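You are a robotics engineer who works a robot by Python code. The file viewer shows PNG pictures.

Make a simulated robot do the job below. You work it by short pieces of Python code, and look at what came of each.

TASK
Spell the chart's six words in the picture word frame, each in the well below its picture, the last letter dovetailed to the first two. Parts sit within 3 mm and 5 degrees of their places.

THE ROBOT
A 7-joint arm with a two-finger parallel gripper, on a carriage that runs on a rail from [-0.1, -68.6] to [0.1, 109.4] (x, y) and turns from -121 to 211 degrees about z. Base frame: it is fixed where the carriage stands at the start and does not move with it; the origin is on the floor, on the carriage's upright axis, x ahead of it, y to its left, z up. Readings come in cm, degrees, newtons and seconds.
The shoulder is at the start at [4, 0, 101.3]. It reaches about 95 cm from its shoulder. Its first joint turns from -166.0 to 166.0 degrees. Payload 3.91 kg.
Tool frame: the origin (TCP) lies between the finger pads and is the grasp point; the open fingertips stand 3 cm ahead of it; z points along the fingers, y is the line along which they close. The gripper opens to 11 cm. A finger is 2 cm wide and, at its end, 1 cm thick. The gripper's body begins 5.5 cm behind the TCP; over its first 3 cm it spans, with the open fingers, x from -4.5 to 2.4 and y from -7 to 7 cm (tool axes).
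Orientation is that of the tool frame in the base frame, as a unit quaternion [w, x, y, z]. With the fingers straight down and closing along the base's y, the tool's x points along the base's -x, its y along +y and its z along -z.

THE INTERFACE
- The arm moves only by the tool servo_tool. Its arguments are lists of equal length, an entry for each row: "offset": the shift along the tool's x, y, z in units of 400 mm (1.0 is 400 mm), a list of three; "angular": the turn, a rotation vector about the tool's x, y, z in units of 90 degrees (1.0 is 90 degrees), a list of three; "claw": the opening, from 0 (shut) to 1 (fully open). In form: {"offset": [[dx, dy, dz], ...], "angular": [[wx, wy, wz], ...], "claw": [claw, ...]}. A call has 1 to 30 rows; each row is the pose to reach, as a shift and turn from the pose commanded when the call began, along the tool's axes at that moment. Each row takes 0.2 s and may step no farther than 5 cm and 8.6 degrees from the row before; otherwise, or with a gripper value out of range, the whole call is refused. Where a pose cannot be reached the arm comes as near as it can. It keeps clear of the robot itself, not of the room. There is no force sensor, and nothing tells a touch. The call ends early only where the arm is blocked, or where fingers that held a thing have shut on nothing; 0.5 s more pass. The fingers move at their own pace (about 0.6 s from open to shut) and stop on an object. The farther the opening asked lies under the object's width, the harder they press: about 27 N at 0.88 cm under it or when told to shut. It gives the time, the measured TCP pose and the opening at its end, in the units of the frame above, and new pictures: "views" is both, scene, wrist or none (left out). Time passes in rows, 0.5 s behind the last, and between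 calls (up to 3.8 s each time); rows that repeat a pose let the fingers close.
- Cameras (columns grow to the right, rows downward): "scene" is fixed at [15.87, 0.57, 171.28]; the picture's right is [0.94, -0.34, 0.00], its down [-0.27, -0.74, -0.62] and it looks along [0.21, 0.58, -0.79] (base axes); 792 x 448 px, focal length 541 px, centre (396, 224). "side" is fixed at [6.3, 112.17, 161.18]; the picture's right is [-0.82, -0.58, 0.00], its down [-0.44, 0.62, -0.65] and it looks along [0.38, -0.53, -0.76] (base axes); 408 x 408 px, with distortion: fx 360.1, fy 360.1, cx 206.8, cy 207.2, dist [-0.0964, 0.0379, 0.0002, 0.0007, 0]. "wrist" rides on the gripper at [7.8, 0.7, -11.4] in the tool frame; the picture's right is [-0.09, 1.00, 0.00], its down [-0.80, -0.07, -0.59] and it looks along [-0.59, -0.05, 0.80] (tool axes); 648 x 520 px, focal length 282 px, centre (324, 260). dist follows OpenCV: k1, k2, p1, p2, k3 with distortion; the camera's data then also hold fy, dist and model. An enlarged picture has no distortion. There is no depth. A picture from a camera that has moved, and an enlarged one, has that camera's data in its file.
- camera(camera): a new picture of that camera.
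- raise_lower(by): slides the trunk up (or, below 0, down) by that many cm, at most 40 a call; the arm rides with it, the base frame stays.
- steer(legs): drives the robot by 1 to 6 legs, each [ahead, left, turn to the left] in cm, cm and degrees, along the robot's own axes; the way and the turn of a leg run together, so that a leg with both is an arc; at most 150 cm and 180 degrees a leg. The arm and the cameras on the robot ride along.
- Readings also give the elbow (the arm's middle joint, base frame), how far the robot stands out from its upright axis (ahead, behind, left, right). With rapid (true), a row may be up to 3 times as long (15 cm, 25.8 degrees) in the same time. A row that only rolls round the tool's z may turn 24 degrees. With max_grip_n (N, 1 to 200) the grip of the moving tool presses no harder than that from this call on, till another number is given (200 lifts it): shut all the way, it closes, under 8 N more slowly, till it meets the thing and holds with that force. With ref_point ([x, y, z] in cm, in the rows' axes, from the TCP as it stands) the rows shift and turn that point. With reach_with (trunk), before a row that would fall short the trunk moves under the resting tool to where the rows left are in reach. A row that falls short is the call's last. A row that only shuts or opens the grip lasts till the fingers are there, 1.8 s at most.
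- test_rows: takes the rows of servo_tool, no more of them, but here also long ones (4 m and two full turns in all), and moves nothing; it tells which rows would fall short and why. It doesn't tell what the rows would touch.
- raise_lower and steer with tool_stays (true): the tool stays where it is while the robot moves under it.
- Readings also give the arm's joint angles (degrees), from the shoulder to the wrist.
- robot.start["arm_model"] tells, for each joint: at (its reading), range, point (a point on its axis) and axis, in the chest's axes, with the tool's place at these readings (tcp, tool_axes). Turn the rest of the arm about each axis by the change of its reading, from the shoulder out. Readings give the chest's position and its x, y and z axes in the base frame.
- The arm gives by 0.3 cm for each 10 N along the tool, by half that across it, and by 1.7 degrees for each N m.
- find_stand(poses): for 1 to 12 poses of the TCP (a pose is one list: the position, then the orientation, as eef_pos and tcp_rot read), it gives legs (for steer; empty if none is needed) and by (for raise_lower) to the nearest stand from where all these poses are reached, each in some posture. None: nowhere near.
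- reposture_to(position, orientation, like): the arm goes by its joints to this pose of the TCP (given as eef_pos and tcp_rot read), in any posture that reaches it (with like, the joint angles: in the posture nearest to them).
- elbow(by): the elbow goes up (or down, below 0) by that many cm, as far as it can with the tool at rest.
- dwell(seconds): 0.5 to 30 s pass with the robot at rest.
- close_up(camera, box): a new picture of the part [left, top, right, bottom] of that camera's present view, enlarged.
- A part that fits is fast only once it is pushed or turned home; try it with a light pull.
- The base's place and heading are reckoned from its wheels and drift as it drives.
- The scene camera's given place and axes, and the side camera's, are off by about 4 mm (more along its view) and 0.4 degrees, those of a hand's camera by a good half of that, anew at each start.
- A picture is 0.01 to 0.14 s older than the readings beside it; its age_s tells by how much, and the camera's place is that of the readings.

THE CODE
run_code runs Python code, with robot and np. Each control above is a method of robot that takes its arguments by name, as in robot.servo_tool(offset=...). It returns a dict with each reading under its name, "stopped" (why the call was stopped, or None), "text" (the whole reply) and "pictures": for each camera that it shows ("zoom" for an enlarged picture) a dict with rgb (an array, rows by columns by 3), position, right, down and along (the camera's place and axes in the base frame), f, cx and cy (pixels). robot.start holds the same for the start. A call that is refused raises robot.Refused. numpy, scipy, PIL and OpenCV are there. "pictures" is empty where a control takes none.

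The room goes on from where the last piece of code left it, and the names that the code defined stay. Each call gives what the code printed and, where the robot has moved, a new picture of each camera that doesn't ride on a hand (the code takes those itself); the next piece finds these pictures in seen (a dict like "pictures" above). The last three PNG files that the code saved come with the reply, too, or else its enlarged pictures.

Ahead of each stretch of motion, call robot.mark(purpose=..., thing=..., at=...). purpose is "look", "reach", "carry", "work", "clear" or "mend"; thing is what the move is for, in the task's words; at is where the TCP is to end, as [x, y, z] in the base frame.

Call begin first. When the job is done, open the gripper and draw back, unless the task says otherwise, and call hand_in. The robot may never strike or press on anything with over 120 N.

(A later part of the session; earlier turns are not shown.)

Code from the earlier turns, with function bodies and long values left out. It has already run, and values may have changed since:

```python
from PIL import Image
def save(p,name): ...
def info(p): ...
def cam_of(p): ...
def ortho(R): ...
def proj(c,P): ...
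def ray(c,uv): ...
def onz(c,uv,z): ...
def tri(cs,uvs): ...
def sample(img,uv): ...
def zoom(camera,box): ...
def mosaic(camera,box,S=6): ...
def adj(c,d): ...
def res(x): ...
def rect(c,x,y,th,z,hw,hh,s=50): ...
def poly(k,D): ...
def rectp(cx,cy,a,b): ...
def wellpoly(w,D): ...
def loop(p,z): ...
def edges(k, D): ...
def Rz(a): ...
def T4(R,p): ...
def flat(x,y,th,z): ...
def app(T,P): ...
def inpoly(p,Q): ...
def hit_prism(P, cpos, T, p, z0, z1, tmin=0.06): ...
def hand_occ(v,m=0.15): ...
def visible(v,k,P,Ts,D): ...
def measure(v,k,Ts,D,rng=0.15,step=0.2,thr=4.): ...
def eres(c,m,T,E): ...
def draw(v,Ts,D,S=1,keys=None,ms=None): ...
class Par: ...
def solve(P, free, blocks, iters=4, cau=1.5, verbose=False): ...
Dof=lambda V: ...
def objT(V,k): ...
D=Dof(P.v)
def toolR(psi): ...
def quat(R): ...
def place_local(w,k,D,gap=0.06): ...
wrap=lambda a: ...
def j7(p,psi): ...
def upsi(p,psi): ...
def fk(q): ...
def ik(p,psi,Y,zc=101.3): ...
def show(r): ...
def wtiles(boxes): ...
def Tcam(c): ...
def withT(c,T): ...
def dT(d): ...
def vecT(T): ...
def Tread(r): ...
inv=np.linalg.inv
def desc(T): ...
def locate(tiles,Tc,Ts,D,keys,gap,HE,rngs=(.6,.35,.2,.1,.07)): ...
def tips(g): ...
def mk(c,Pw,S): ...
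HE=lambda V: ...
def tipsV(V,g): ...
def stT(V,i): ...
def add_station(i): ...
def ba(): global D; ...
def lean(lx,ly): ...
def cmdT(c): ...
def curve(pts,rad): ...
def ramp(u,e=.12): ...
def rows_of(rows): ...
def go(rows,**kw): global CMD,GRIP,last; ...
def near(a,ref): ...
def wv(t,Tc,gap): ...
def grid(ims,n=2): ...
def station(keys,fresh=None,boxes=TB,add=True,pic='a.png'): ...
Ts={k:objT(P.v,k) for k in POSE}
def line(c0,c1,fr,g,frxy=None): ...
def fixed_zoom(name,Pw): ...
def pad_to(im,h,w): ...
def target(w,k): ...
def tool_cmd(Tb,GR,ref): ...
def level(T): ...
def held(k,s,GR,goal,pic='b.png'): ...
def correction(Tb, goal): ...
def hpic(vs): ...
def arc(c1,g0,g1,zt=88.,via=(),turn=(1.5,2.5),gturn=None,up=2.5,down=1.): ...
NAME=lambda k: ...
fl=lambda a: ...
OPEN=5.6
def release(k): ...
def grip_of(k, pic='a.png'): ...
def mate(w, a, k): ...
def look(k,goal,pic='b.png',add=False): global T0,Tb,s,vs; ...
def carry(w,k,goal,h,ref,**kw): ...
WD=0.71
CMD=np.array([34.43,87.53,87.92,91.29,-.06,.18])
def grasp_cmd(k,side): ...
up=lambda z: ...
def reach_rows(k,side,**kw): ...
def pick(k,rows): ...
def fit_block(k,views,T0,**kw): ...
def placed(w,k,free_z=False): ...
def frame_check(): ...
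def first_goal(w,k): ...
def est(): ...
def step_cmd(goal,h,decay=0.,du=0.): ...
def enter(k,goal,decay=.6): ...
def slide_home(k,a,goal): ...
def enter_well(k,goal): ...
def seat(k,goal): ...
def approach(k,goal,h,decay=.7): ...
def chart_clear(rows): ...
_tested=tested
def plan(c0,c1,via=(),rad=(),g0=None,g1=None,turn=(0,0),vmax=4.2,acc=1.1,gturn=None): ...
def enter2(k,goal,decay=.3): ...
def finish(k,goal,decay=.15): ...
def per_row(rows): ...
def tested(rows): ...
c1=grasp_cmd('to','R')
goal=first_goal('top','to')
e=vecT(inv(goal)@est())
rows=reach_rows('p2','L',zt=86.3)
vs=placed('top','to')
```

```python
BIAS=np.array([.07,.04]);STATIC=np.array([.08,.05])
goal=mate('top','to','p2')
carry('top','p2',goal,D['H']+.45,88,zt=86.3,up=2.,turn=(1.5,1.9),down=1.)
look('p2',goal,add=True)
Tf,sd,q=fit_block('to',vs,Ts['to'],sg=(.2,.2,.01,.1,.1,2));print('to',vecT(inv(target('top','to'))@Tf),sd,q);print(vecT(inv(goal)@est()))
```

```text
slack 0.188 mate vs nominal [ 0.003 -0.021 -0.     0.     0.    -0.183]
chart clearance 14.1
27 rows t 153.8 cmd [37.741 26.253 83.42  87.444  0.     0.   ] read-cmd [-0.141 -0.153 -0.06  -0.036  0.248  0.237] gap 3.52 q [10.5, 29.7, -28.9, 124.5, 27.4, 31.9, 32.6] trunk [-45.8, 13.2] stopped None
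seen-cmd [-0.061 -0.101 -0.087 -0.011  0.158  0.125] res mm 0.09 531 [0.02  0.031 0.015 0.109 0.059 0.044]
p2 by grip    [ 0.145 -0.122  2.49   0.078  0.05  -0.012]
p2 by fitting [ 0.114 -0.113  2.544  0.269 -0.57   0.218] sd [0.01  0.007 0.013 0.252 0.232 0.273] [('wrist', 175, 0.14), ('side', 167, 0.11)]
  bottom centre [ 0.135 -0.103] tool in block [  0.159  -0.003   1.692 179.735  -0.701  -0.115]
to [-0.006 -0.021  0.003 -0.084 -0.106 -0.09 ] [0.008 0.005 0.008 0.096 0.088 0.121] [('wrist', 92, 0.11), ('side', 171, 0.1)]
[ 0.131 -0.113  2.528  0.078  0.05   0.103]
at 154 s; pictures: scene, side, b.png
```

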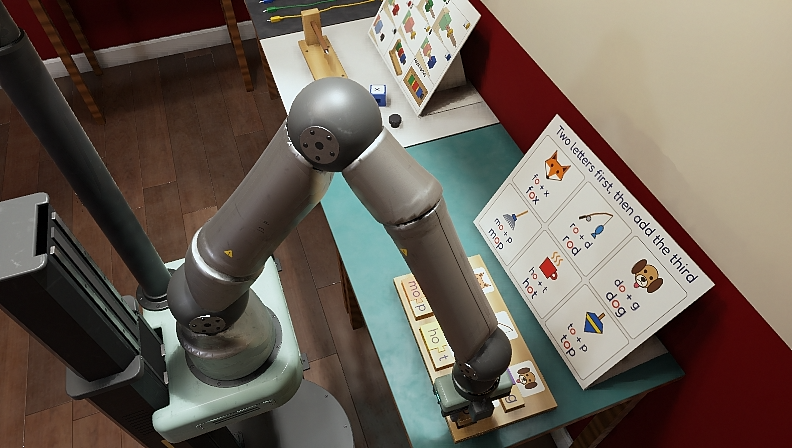

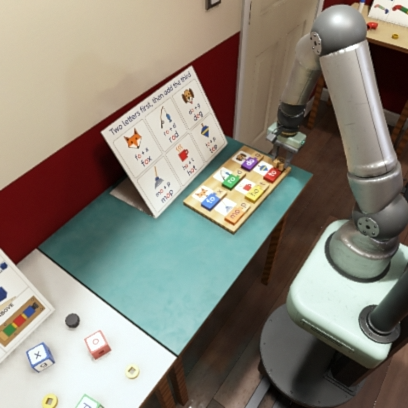

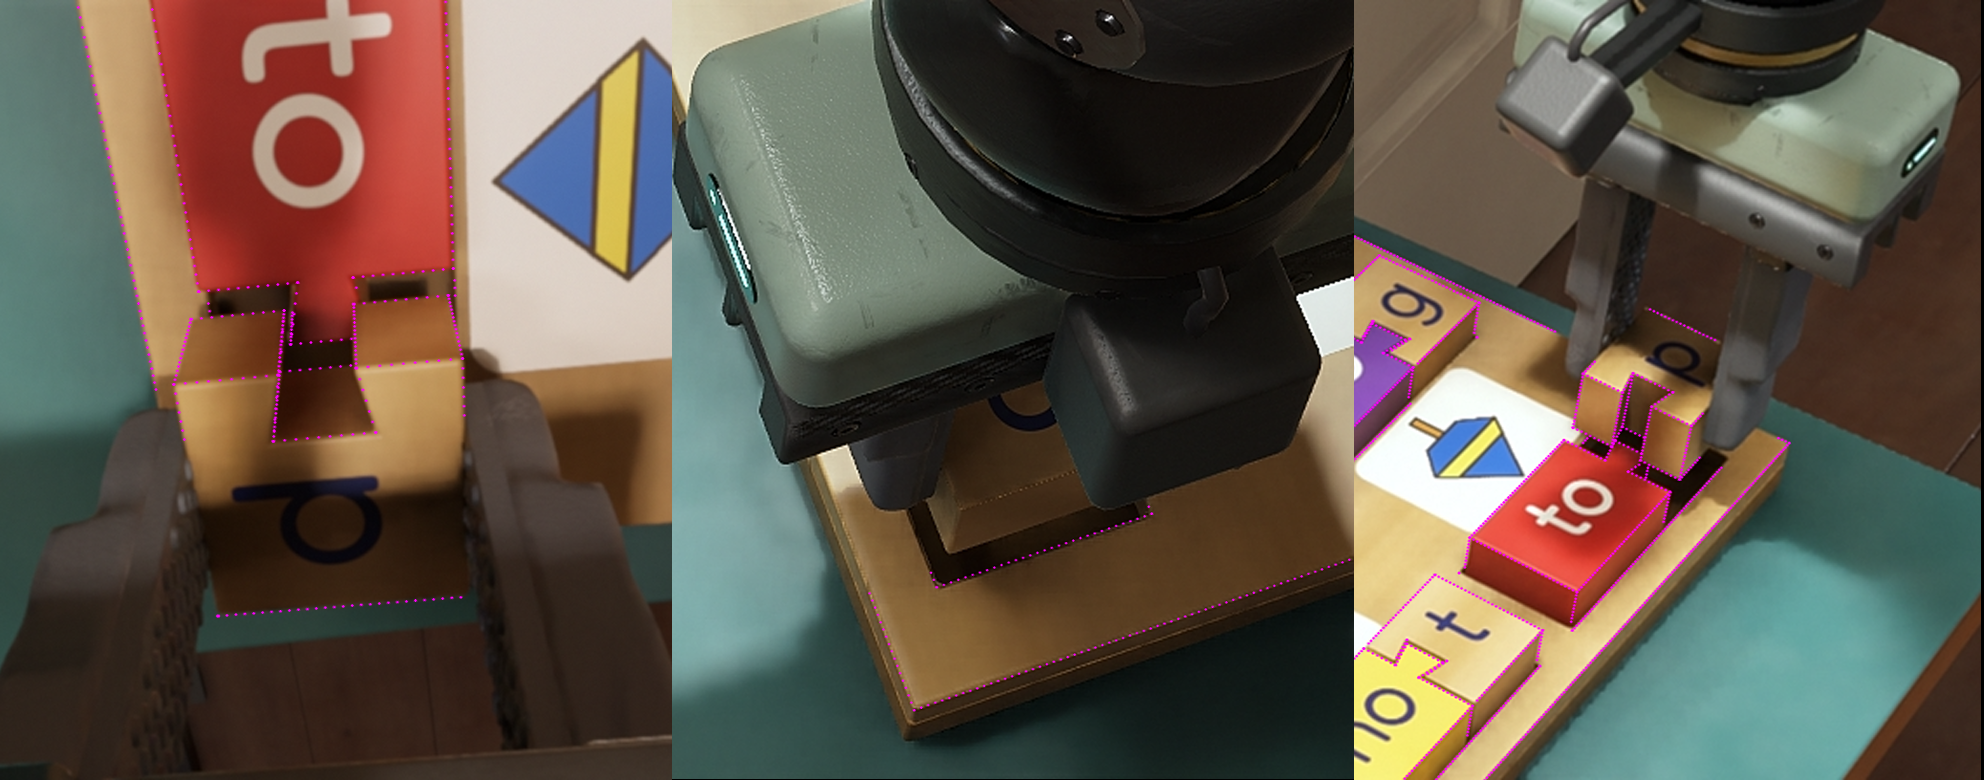

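```python
goal=goal@flat(0,-.005,0,0)
e=approach('p2',goal,D['H']+.19,.45)
assert abs(e[0])<.13 and abs(e[1])<.1
e=enter2('p2',goal,.2)
assert e[2]<D['H']-.17 and abs(e[1])<.09 and abs(e[0])<.11
goal=goal@flat(-.015,.015,0,0)
e=slide_home('p2','to',goal)
```

```text
step [ 0.049  0.057 -0.272 -0.103  0.     0.   ]
2 rows t 154.4 cmd [37.79  26.31  83.148 87.341  0.     0.   ] read-cmd [-0.14  -0.11  -0.038  0.229  0.169  0.321] gap 3.52 q [10.4, 29.8, -28.7, 124.6, 27.5, 31.7, 32.6] trunk [-45.8, 13.2] stopped None
seen-cmd [-0.058 -0.006  0.036  0.106  0.166  0.144] res mm 0.09 521 [0.02  0.031 0.015 0.108 0.059 0.044]
p2 by grip    [-0.01  -0.072  2.341  0.086  0.07   0.003]
p2 by fitting [-0.024 -0.072  2.382  0.321 -0.581  0.406] sd [0.011 0.008 0.014 0.257 0.238 0.288] [('wrist', 175, 0.17), ('side', 163, 0.13)]
  bottom centre [-0.002 -0.06 ] tool in block [  0.142   0.007   1.706 179.561  -0.732  -0.158]
over [-0.011 -0.069  2.37   0.086  0.07   0.204]
step [ 0.039 -0.027 -0.518 -0.204  0.     0.   ]
3 rows t 155.5 cmd [37.828 26.284 82.63  87.137  0.     0.   ] read-cmd [-0.108 -0.064 -0.07  -0.137  0.087  0.241] gap 3.52 q [10.8, 30.6, -28.2, 124.5, 28.3, 31.0, 32.6] trunk [-45.8, 13.2] stopped None
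seen-cmd [ 0.006  0.052 -0.001 -0.141  0.108  0.217] res mm 0.08 502 [0.019 0.03  0.014 0.108 0.058 0.046]
p2 by grip    [-0.048  0.029  1.787  0.023  0.14  -0.447]
p2 by fitting [-0.037  0.029  1.772  0.075 -0.782 -0.409] sd [0.011 0.008 0.015 0.269 0.263 0.312] [('wrist', 140, 0.1), ('side', 138, 0.13)]
  bottom centre [-0.008  0.031] tool in block [  0.127   0.003   1.761 179.928  -1.004   0.019]
entered? [-0.029  0.029  1.776  0.023  0.14  -0.429]
step [-0.016 -0.016 -1.897  0.429  0.     0.   ]
5 rows t 156.7 cmd [37.818 26.273 80.733 87.437  0.     0.   ] read-cmd [0.082 0.007 0.107 0.132 0.086 0.241] gap 3.52 q [12.6, 32.9, -26.0, 124.4, 30.1, 28.8, 30.5] trunk [-45.8, 13.2] stopped None
seen-cmd [0.056 0.022 0.102 0.05  0.111 0.208] res mm 0.1 437 [0.017 0.025 0.012 0.096 0.058 0.044]
p2 by grip    [ 0.006  0.053 -0.008  0.028  0.131  0.044]
p2 by fitting [-0.029  0.047  0.058 -0.028  0.318  0.031] sd [0.016 0.011 0.02  0.391 0.275 0.41 ] [('wrist', 71, 0.07), ('side', 62, 0.13)]
  bottom centre [-0.04   0.046] tool in block [  0.139   0.006   1.683 179.98    0.105   0.13 ]
home? [-0.021  0.048  0.038  0.028  0.131  0.037]
at 157 s; pictures: scene, side, b.png
```

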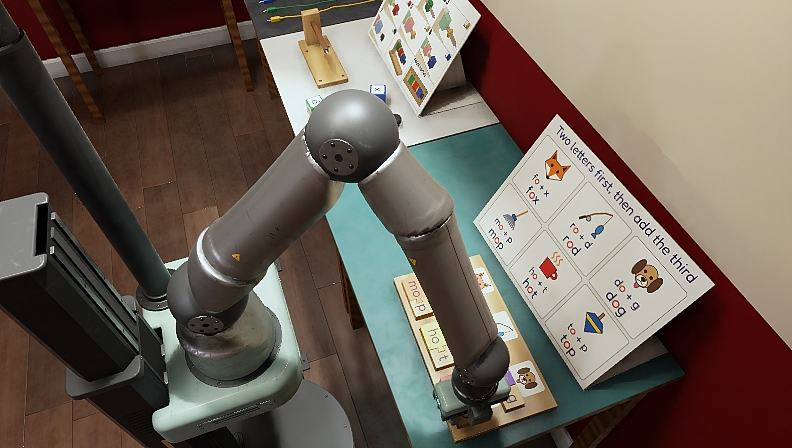

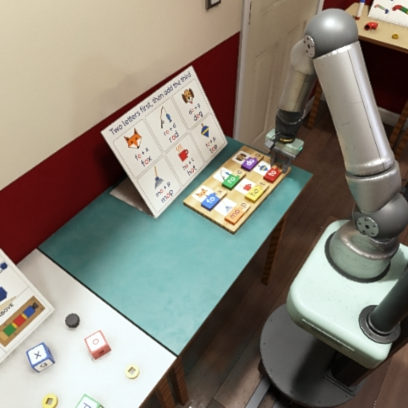

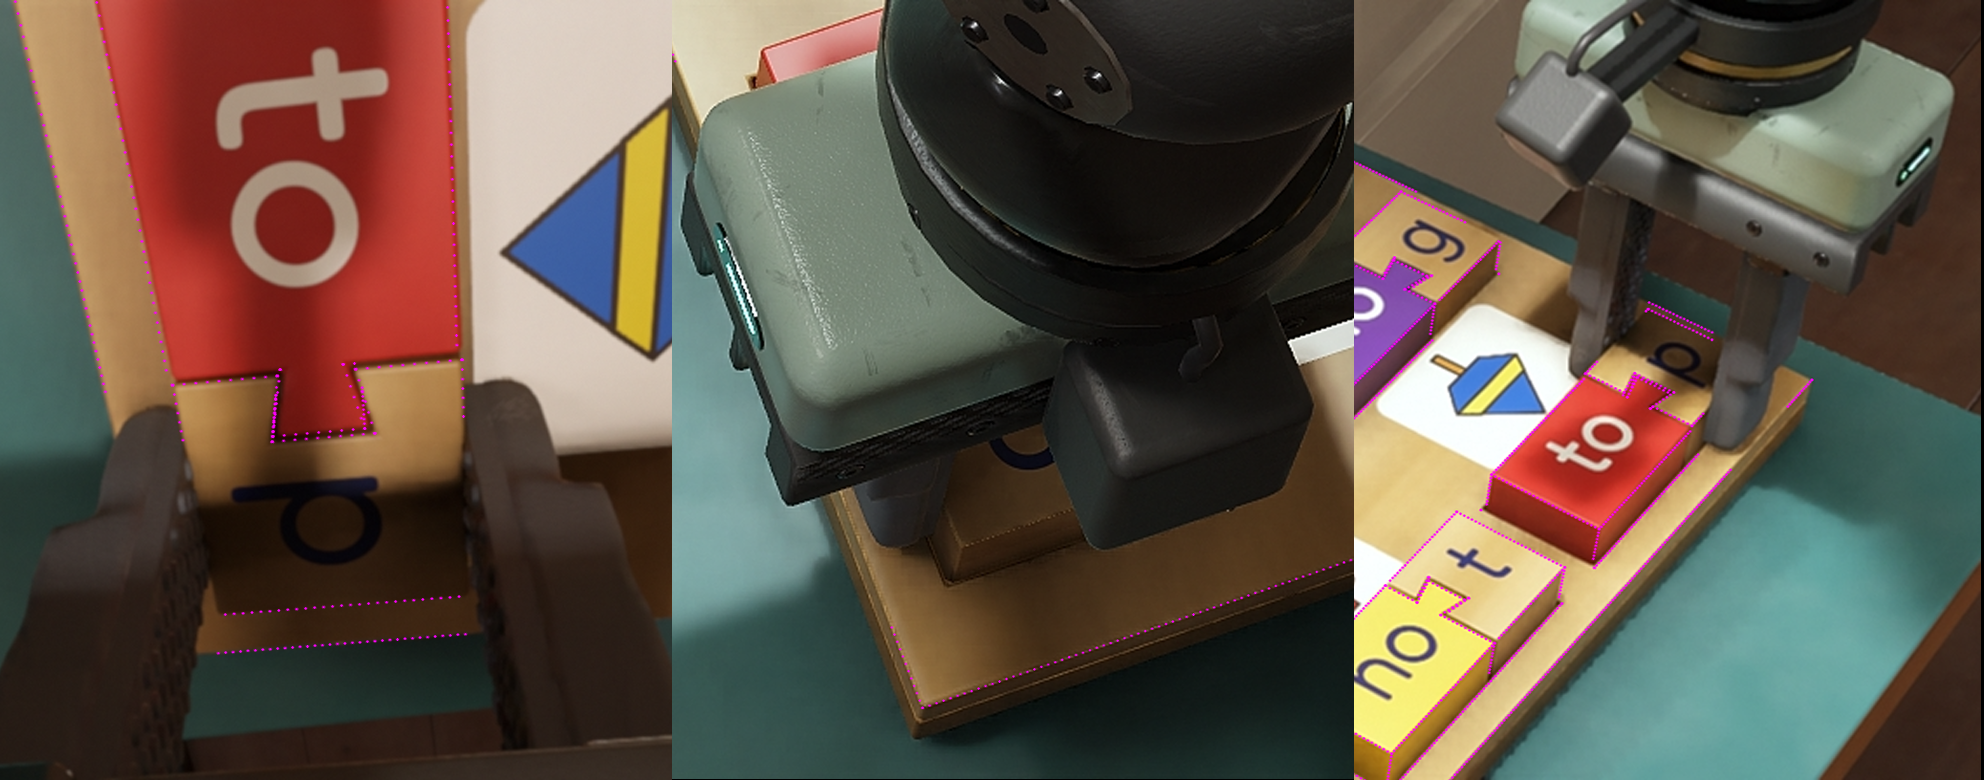

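```python
c1=np.array([39.,52.,102.,CMD[3],0,0])
rows=plan(CMD,c1,[np.r_[CMD[:2],90]],[(6,12)],OPEN,11,gturn=(5,12))
rows=tested(np.vstack([np.r_[CMD,OPEN],rows]))
robot.mark(purpose='clear',thing='the picture word frame with its six words',at=fl(c1[:3]))
go(rows)
s=station(['frame'],add=False,pic=None);print(vecT(inv(Ts['frame'])@frame_check()))
SEQ=[('fox','fo','x'),('rod','ro','d'),('dog','do','g'),('mop','mo','p1'),('hot','ho','t'),('top','to','p2')]
ims=[];ims2=[]
for w,a,b in SEQ:
    c=(target(w,a)[:3,3]+target(w,b)[:3,3])/2;u=proj(dict(pos=s['Tc'][:3,3],R=s['Tc'][:3,:3].T,f=281.9,cx=324,cy=260),c)[0]
    y0=max(0,u[1]-60);wz=zoom('wrist',[u[0]-75,y0,u[0]+75,y0+120.4])
    vs=[fixed_zoom('scene',c),fixed_zoom('side',c),wv(wz,s['Tc'],11)]
    for k in(a,b):
        Tb,sd,q=fit_block(k,vs,level(Ts[k]),sg=(.3,.3,.3,3,3,3),rngs=(.15,.1,.07));Ts[k]=Tb;e=vecT(inv(target(w,k))@Tb)
        print(w,k,'mm',np.round(e[:3]*10,1),'deg',np.round(e[3:],1),q)
    ims.append(pad_to(vs[0]['cam']['img'][:,172:-172],600,600));ims2.append(pad_to(vs[1]['cam']['img'][60:-60,60:-60],600,600))
Image.fromarray(grid(ims,3)).save('a.png');Image.fromarray(grid(ims2,3)).save('b.png')
Image.fromarray(zoom('scene',[380,235,680,448])['img']).save('c.png')
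```

```text
chart clearance 17.6
14 rows t 160.2 cmd [ 39.     52.    102.     87.437   0.      0.   ] read-cmd [-0.09  -0.06   0.08   0.132  0.245  0.076] gap 11.01 q [-29.7, -1.6, -25.5, 125.2, -0.8, 56.0, 97.0] trunk [-45.8, 13.2] stopped None
seen-cmd [-0.044  0.005 -0.054  0.039  0.346  0.131] res mm 0.07 371 [0.077 0.059 0.029 0.089 0.098 0.074]
frame moved [-0.002 -0.004  0.02 ] [('scene', 257, 0.07), ('scene', 218, 0.1), ('scene', 258, 0.09)]
[-0.002 -0.004  0.     0.     0.     0.02 ]
fox fo mm [-0.4  0.  -0.2] deg [-0.5  0.6  0.2] [('scene', 129, 0.11), ('side', 135, 0.12), ('wrist', 127, 0.09)]
fox x mm [-1.  0.  0.] deg [0.1 0.4 0.1] [('scene', 129, 0.06), ('side', 119, 0.05), ('wrist', 119, 0.11)]
rod ro mm [-0.2  0.3  0.3] deg [-0.4 -1.1 -0.1] [('scene', 154, 0.15), ('side', 158, 0.12), ('wrist', 160, 0.07)]
rod d mm [-0.3  0.5 -0.2] deg [-0.1 -0.1 -0.7] [('scene', 104, 0.07), ('side', 95, 0.11), ('wrist', 104, 0.1)]
dog do mm [-0.3 -0.4  0.5] deg [-0.6 -1.4 -0.3] [('scene', 156, 0.14), ('side', 150, 0.08), ('wrist', 110, 0.15)]
dog g mm [-0.1 -0.3 -0.3] deg [0.  0.7 0.1] [('scene', 115, 0.05), ('side', 33, 0.08)]
mop mo mm [-0.4 -0.4 -0.1] deg [0.3 0.7 0.3] [('scene', 135, 0.07), ('side', 143, 0.08), ('wrist', 139, 0.12)]
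mop p1 mm [-0.7 -0.3 -0.1] deg [1.5 0.4 0.5] [('scene', 120, 0.14), ('side', 110, 0.11), ('wrist', 110, 0.17)]
hot ho mm [ 0.3  0.2 -0.1] deg [ 0.4  0.  -0.1] [('scene', 154, 0.05), ('side', 170, 0.14), ('wrist', 168, 0.11)]
hot t mm [ 0.6  0.2 -0.4] deg [-0.  -0.3 -0.2] [('scene', 134, 0.06), ('side', 100, 0.12), ('wrist', 91, 0.15)]
top to mm [-0.2  0.3  0.3] deg [-1.  -1.3  0.7] [('scene', 137, 0.16), ('side', 150, 0.16), ('wrist', 101, 0.21)]
top p2 mm [-0.2  0.7 -0.3] deg [0.  0.1 0. ] [('scene', 109, 0.04), ('side', 95, 0.08)]
at 160 s; pictures: scene, side, a.png, b.png, c.png
```

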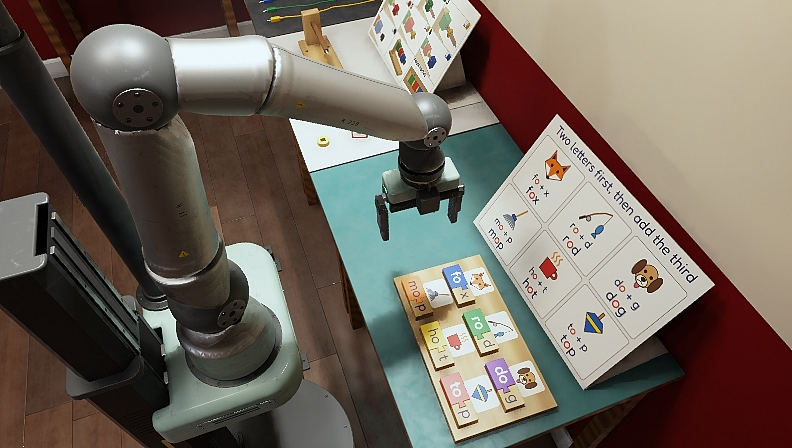

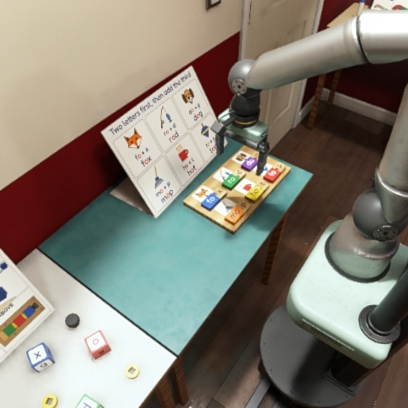

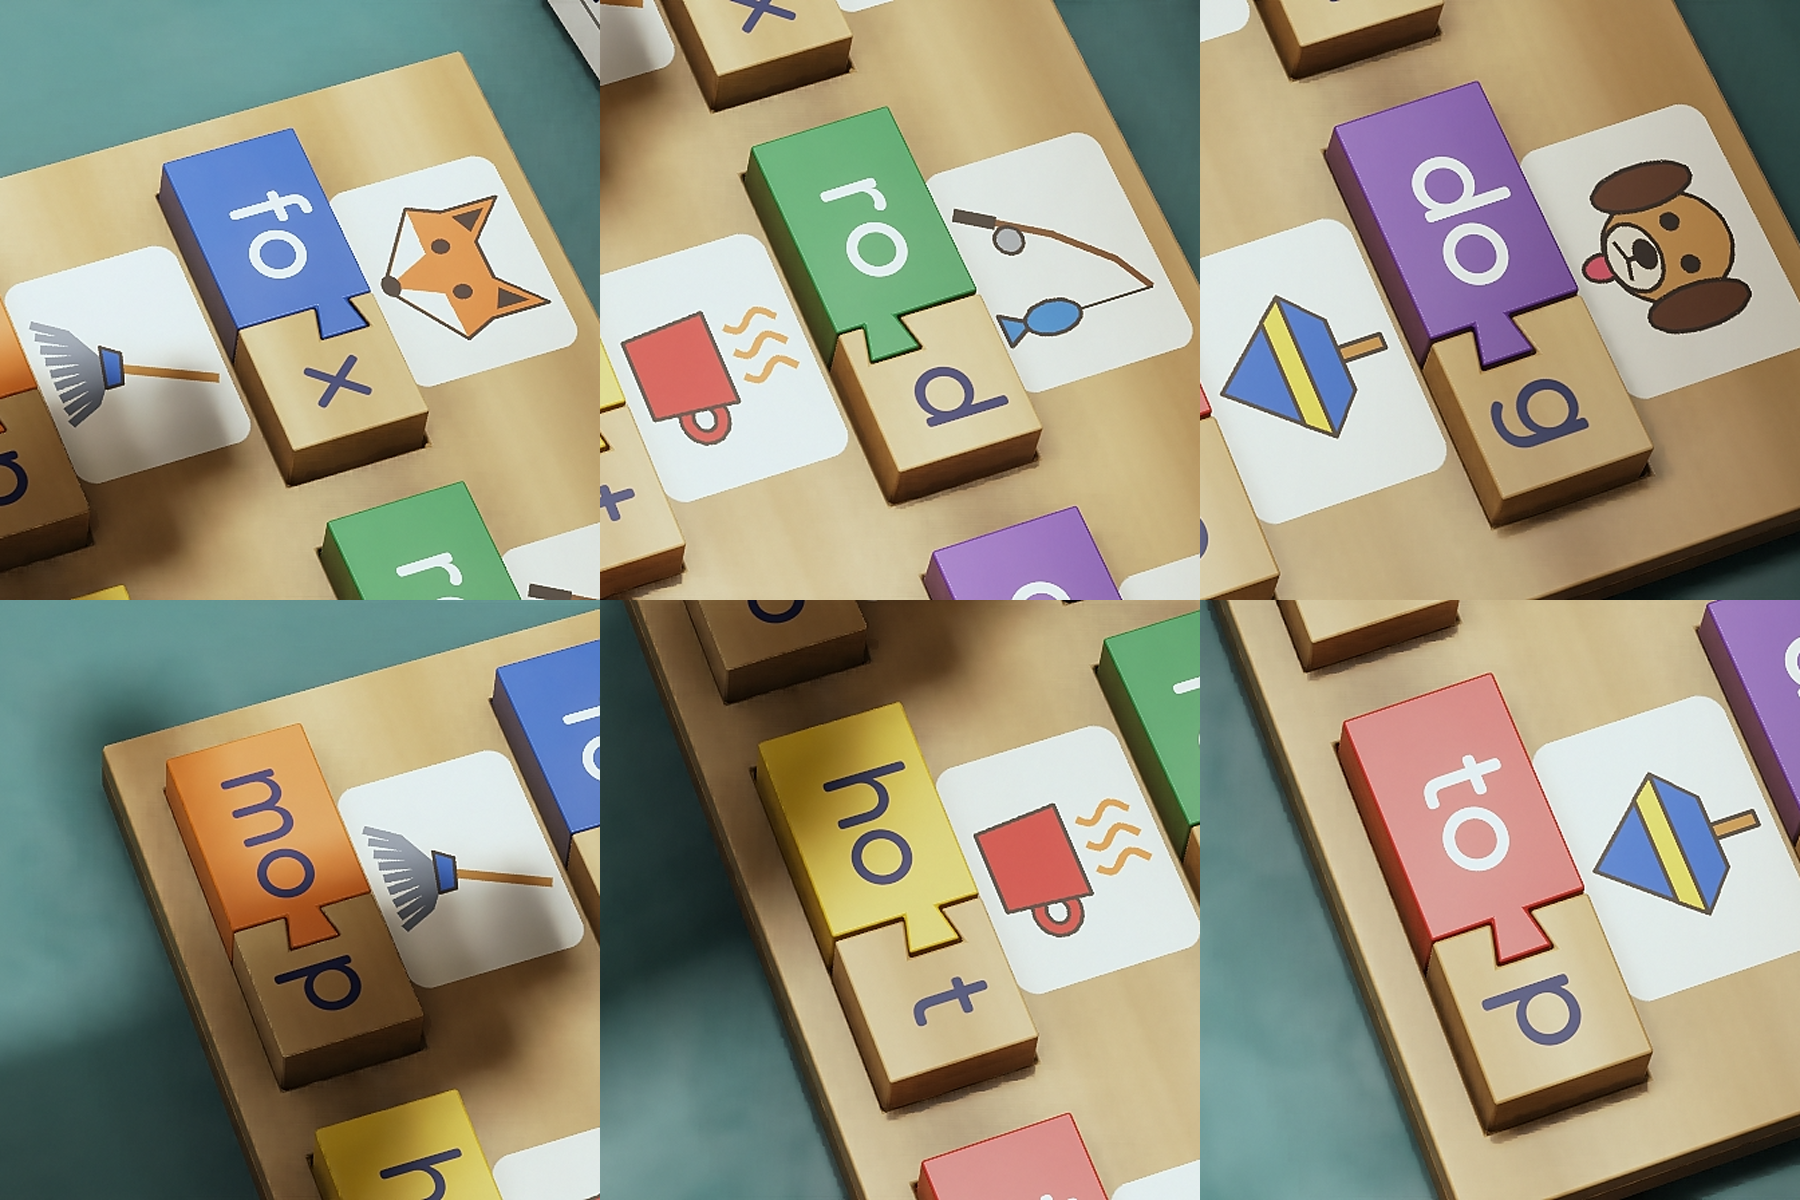

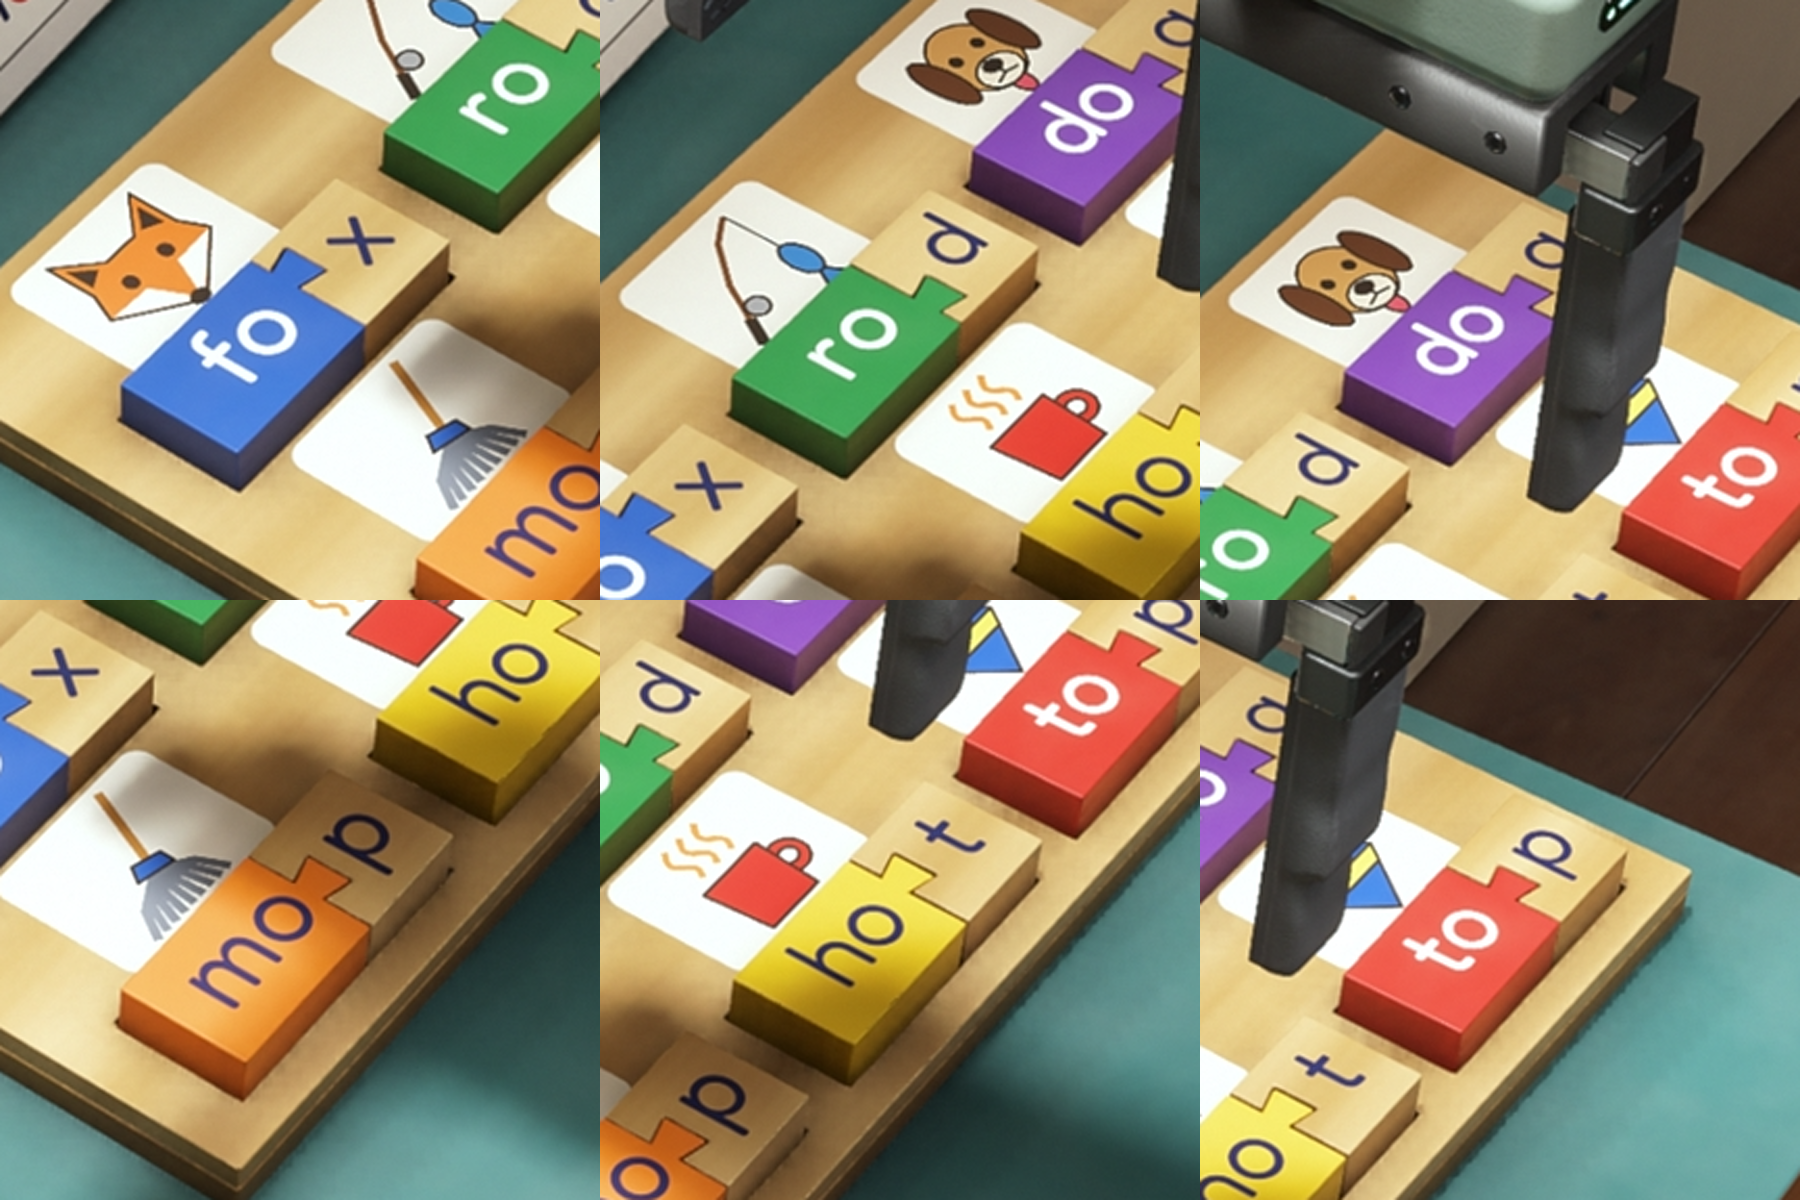

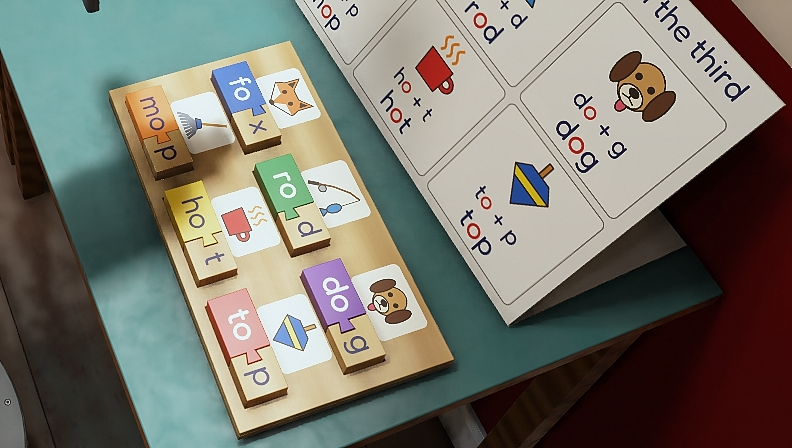

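Request:
hand_in()

```text
Handed in.
```

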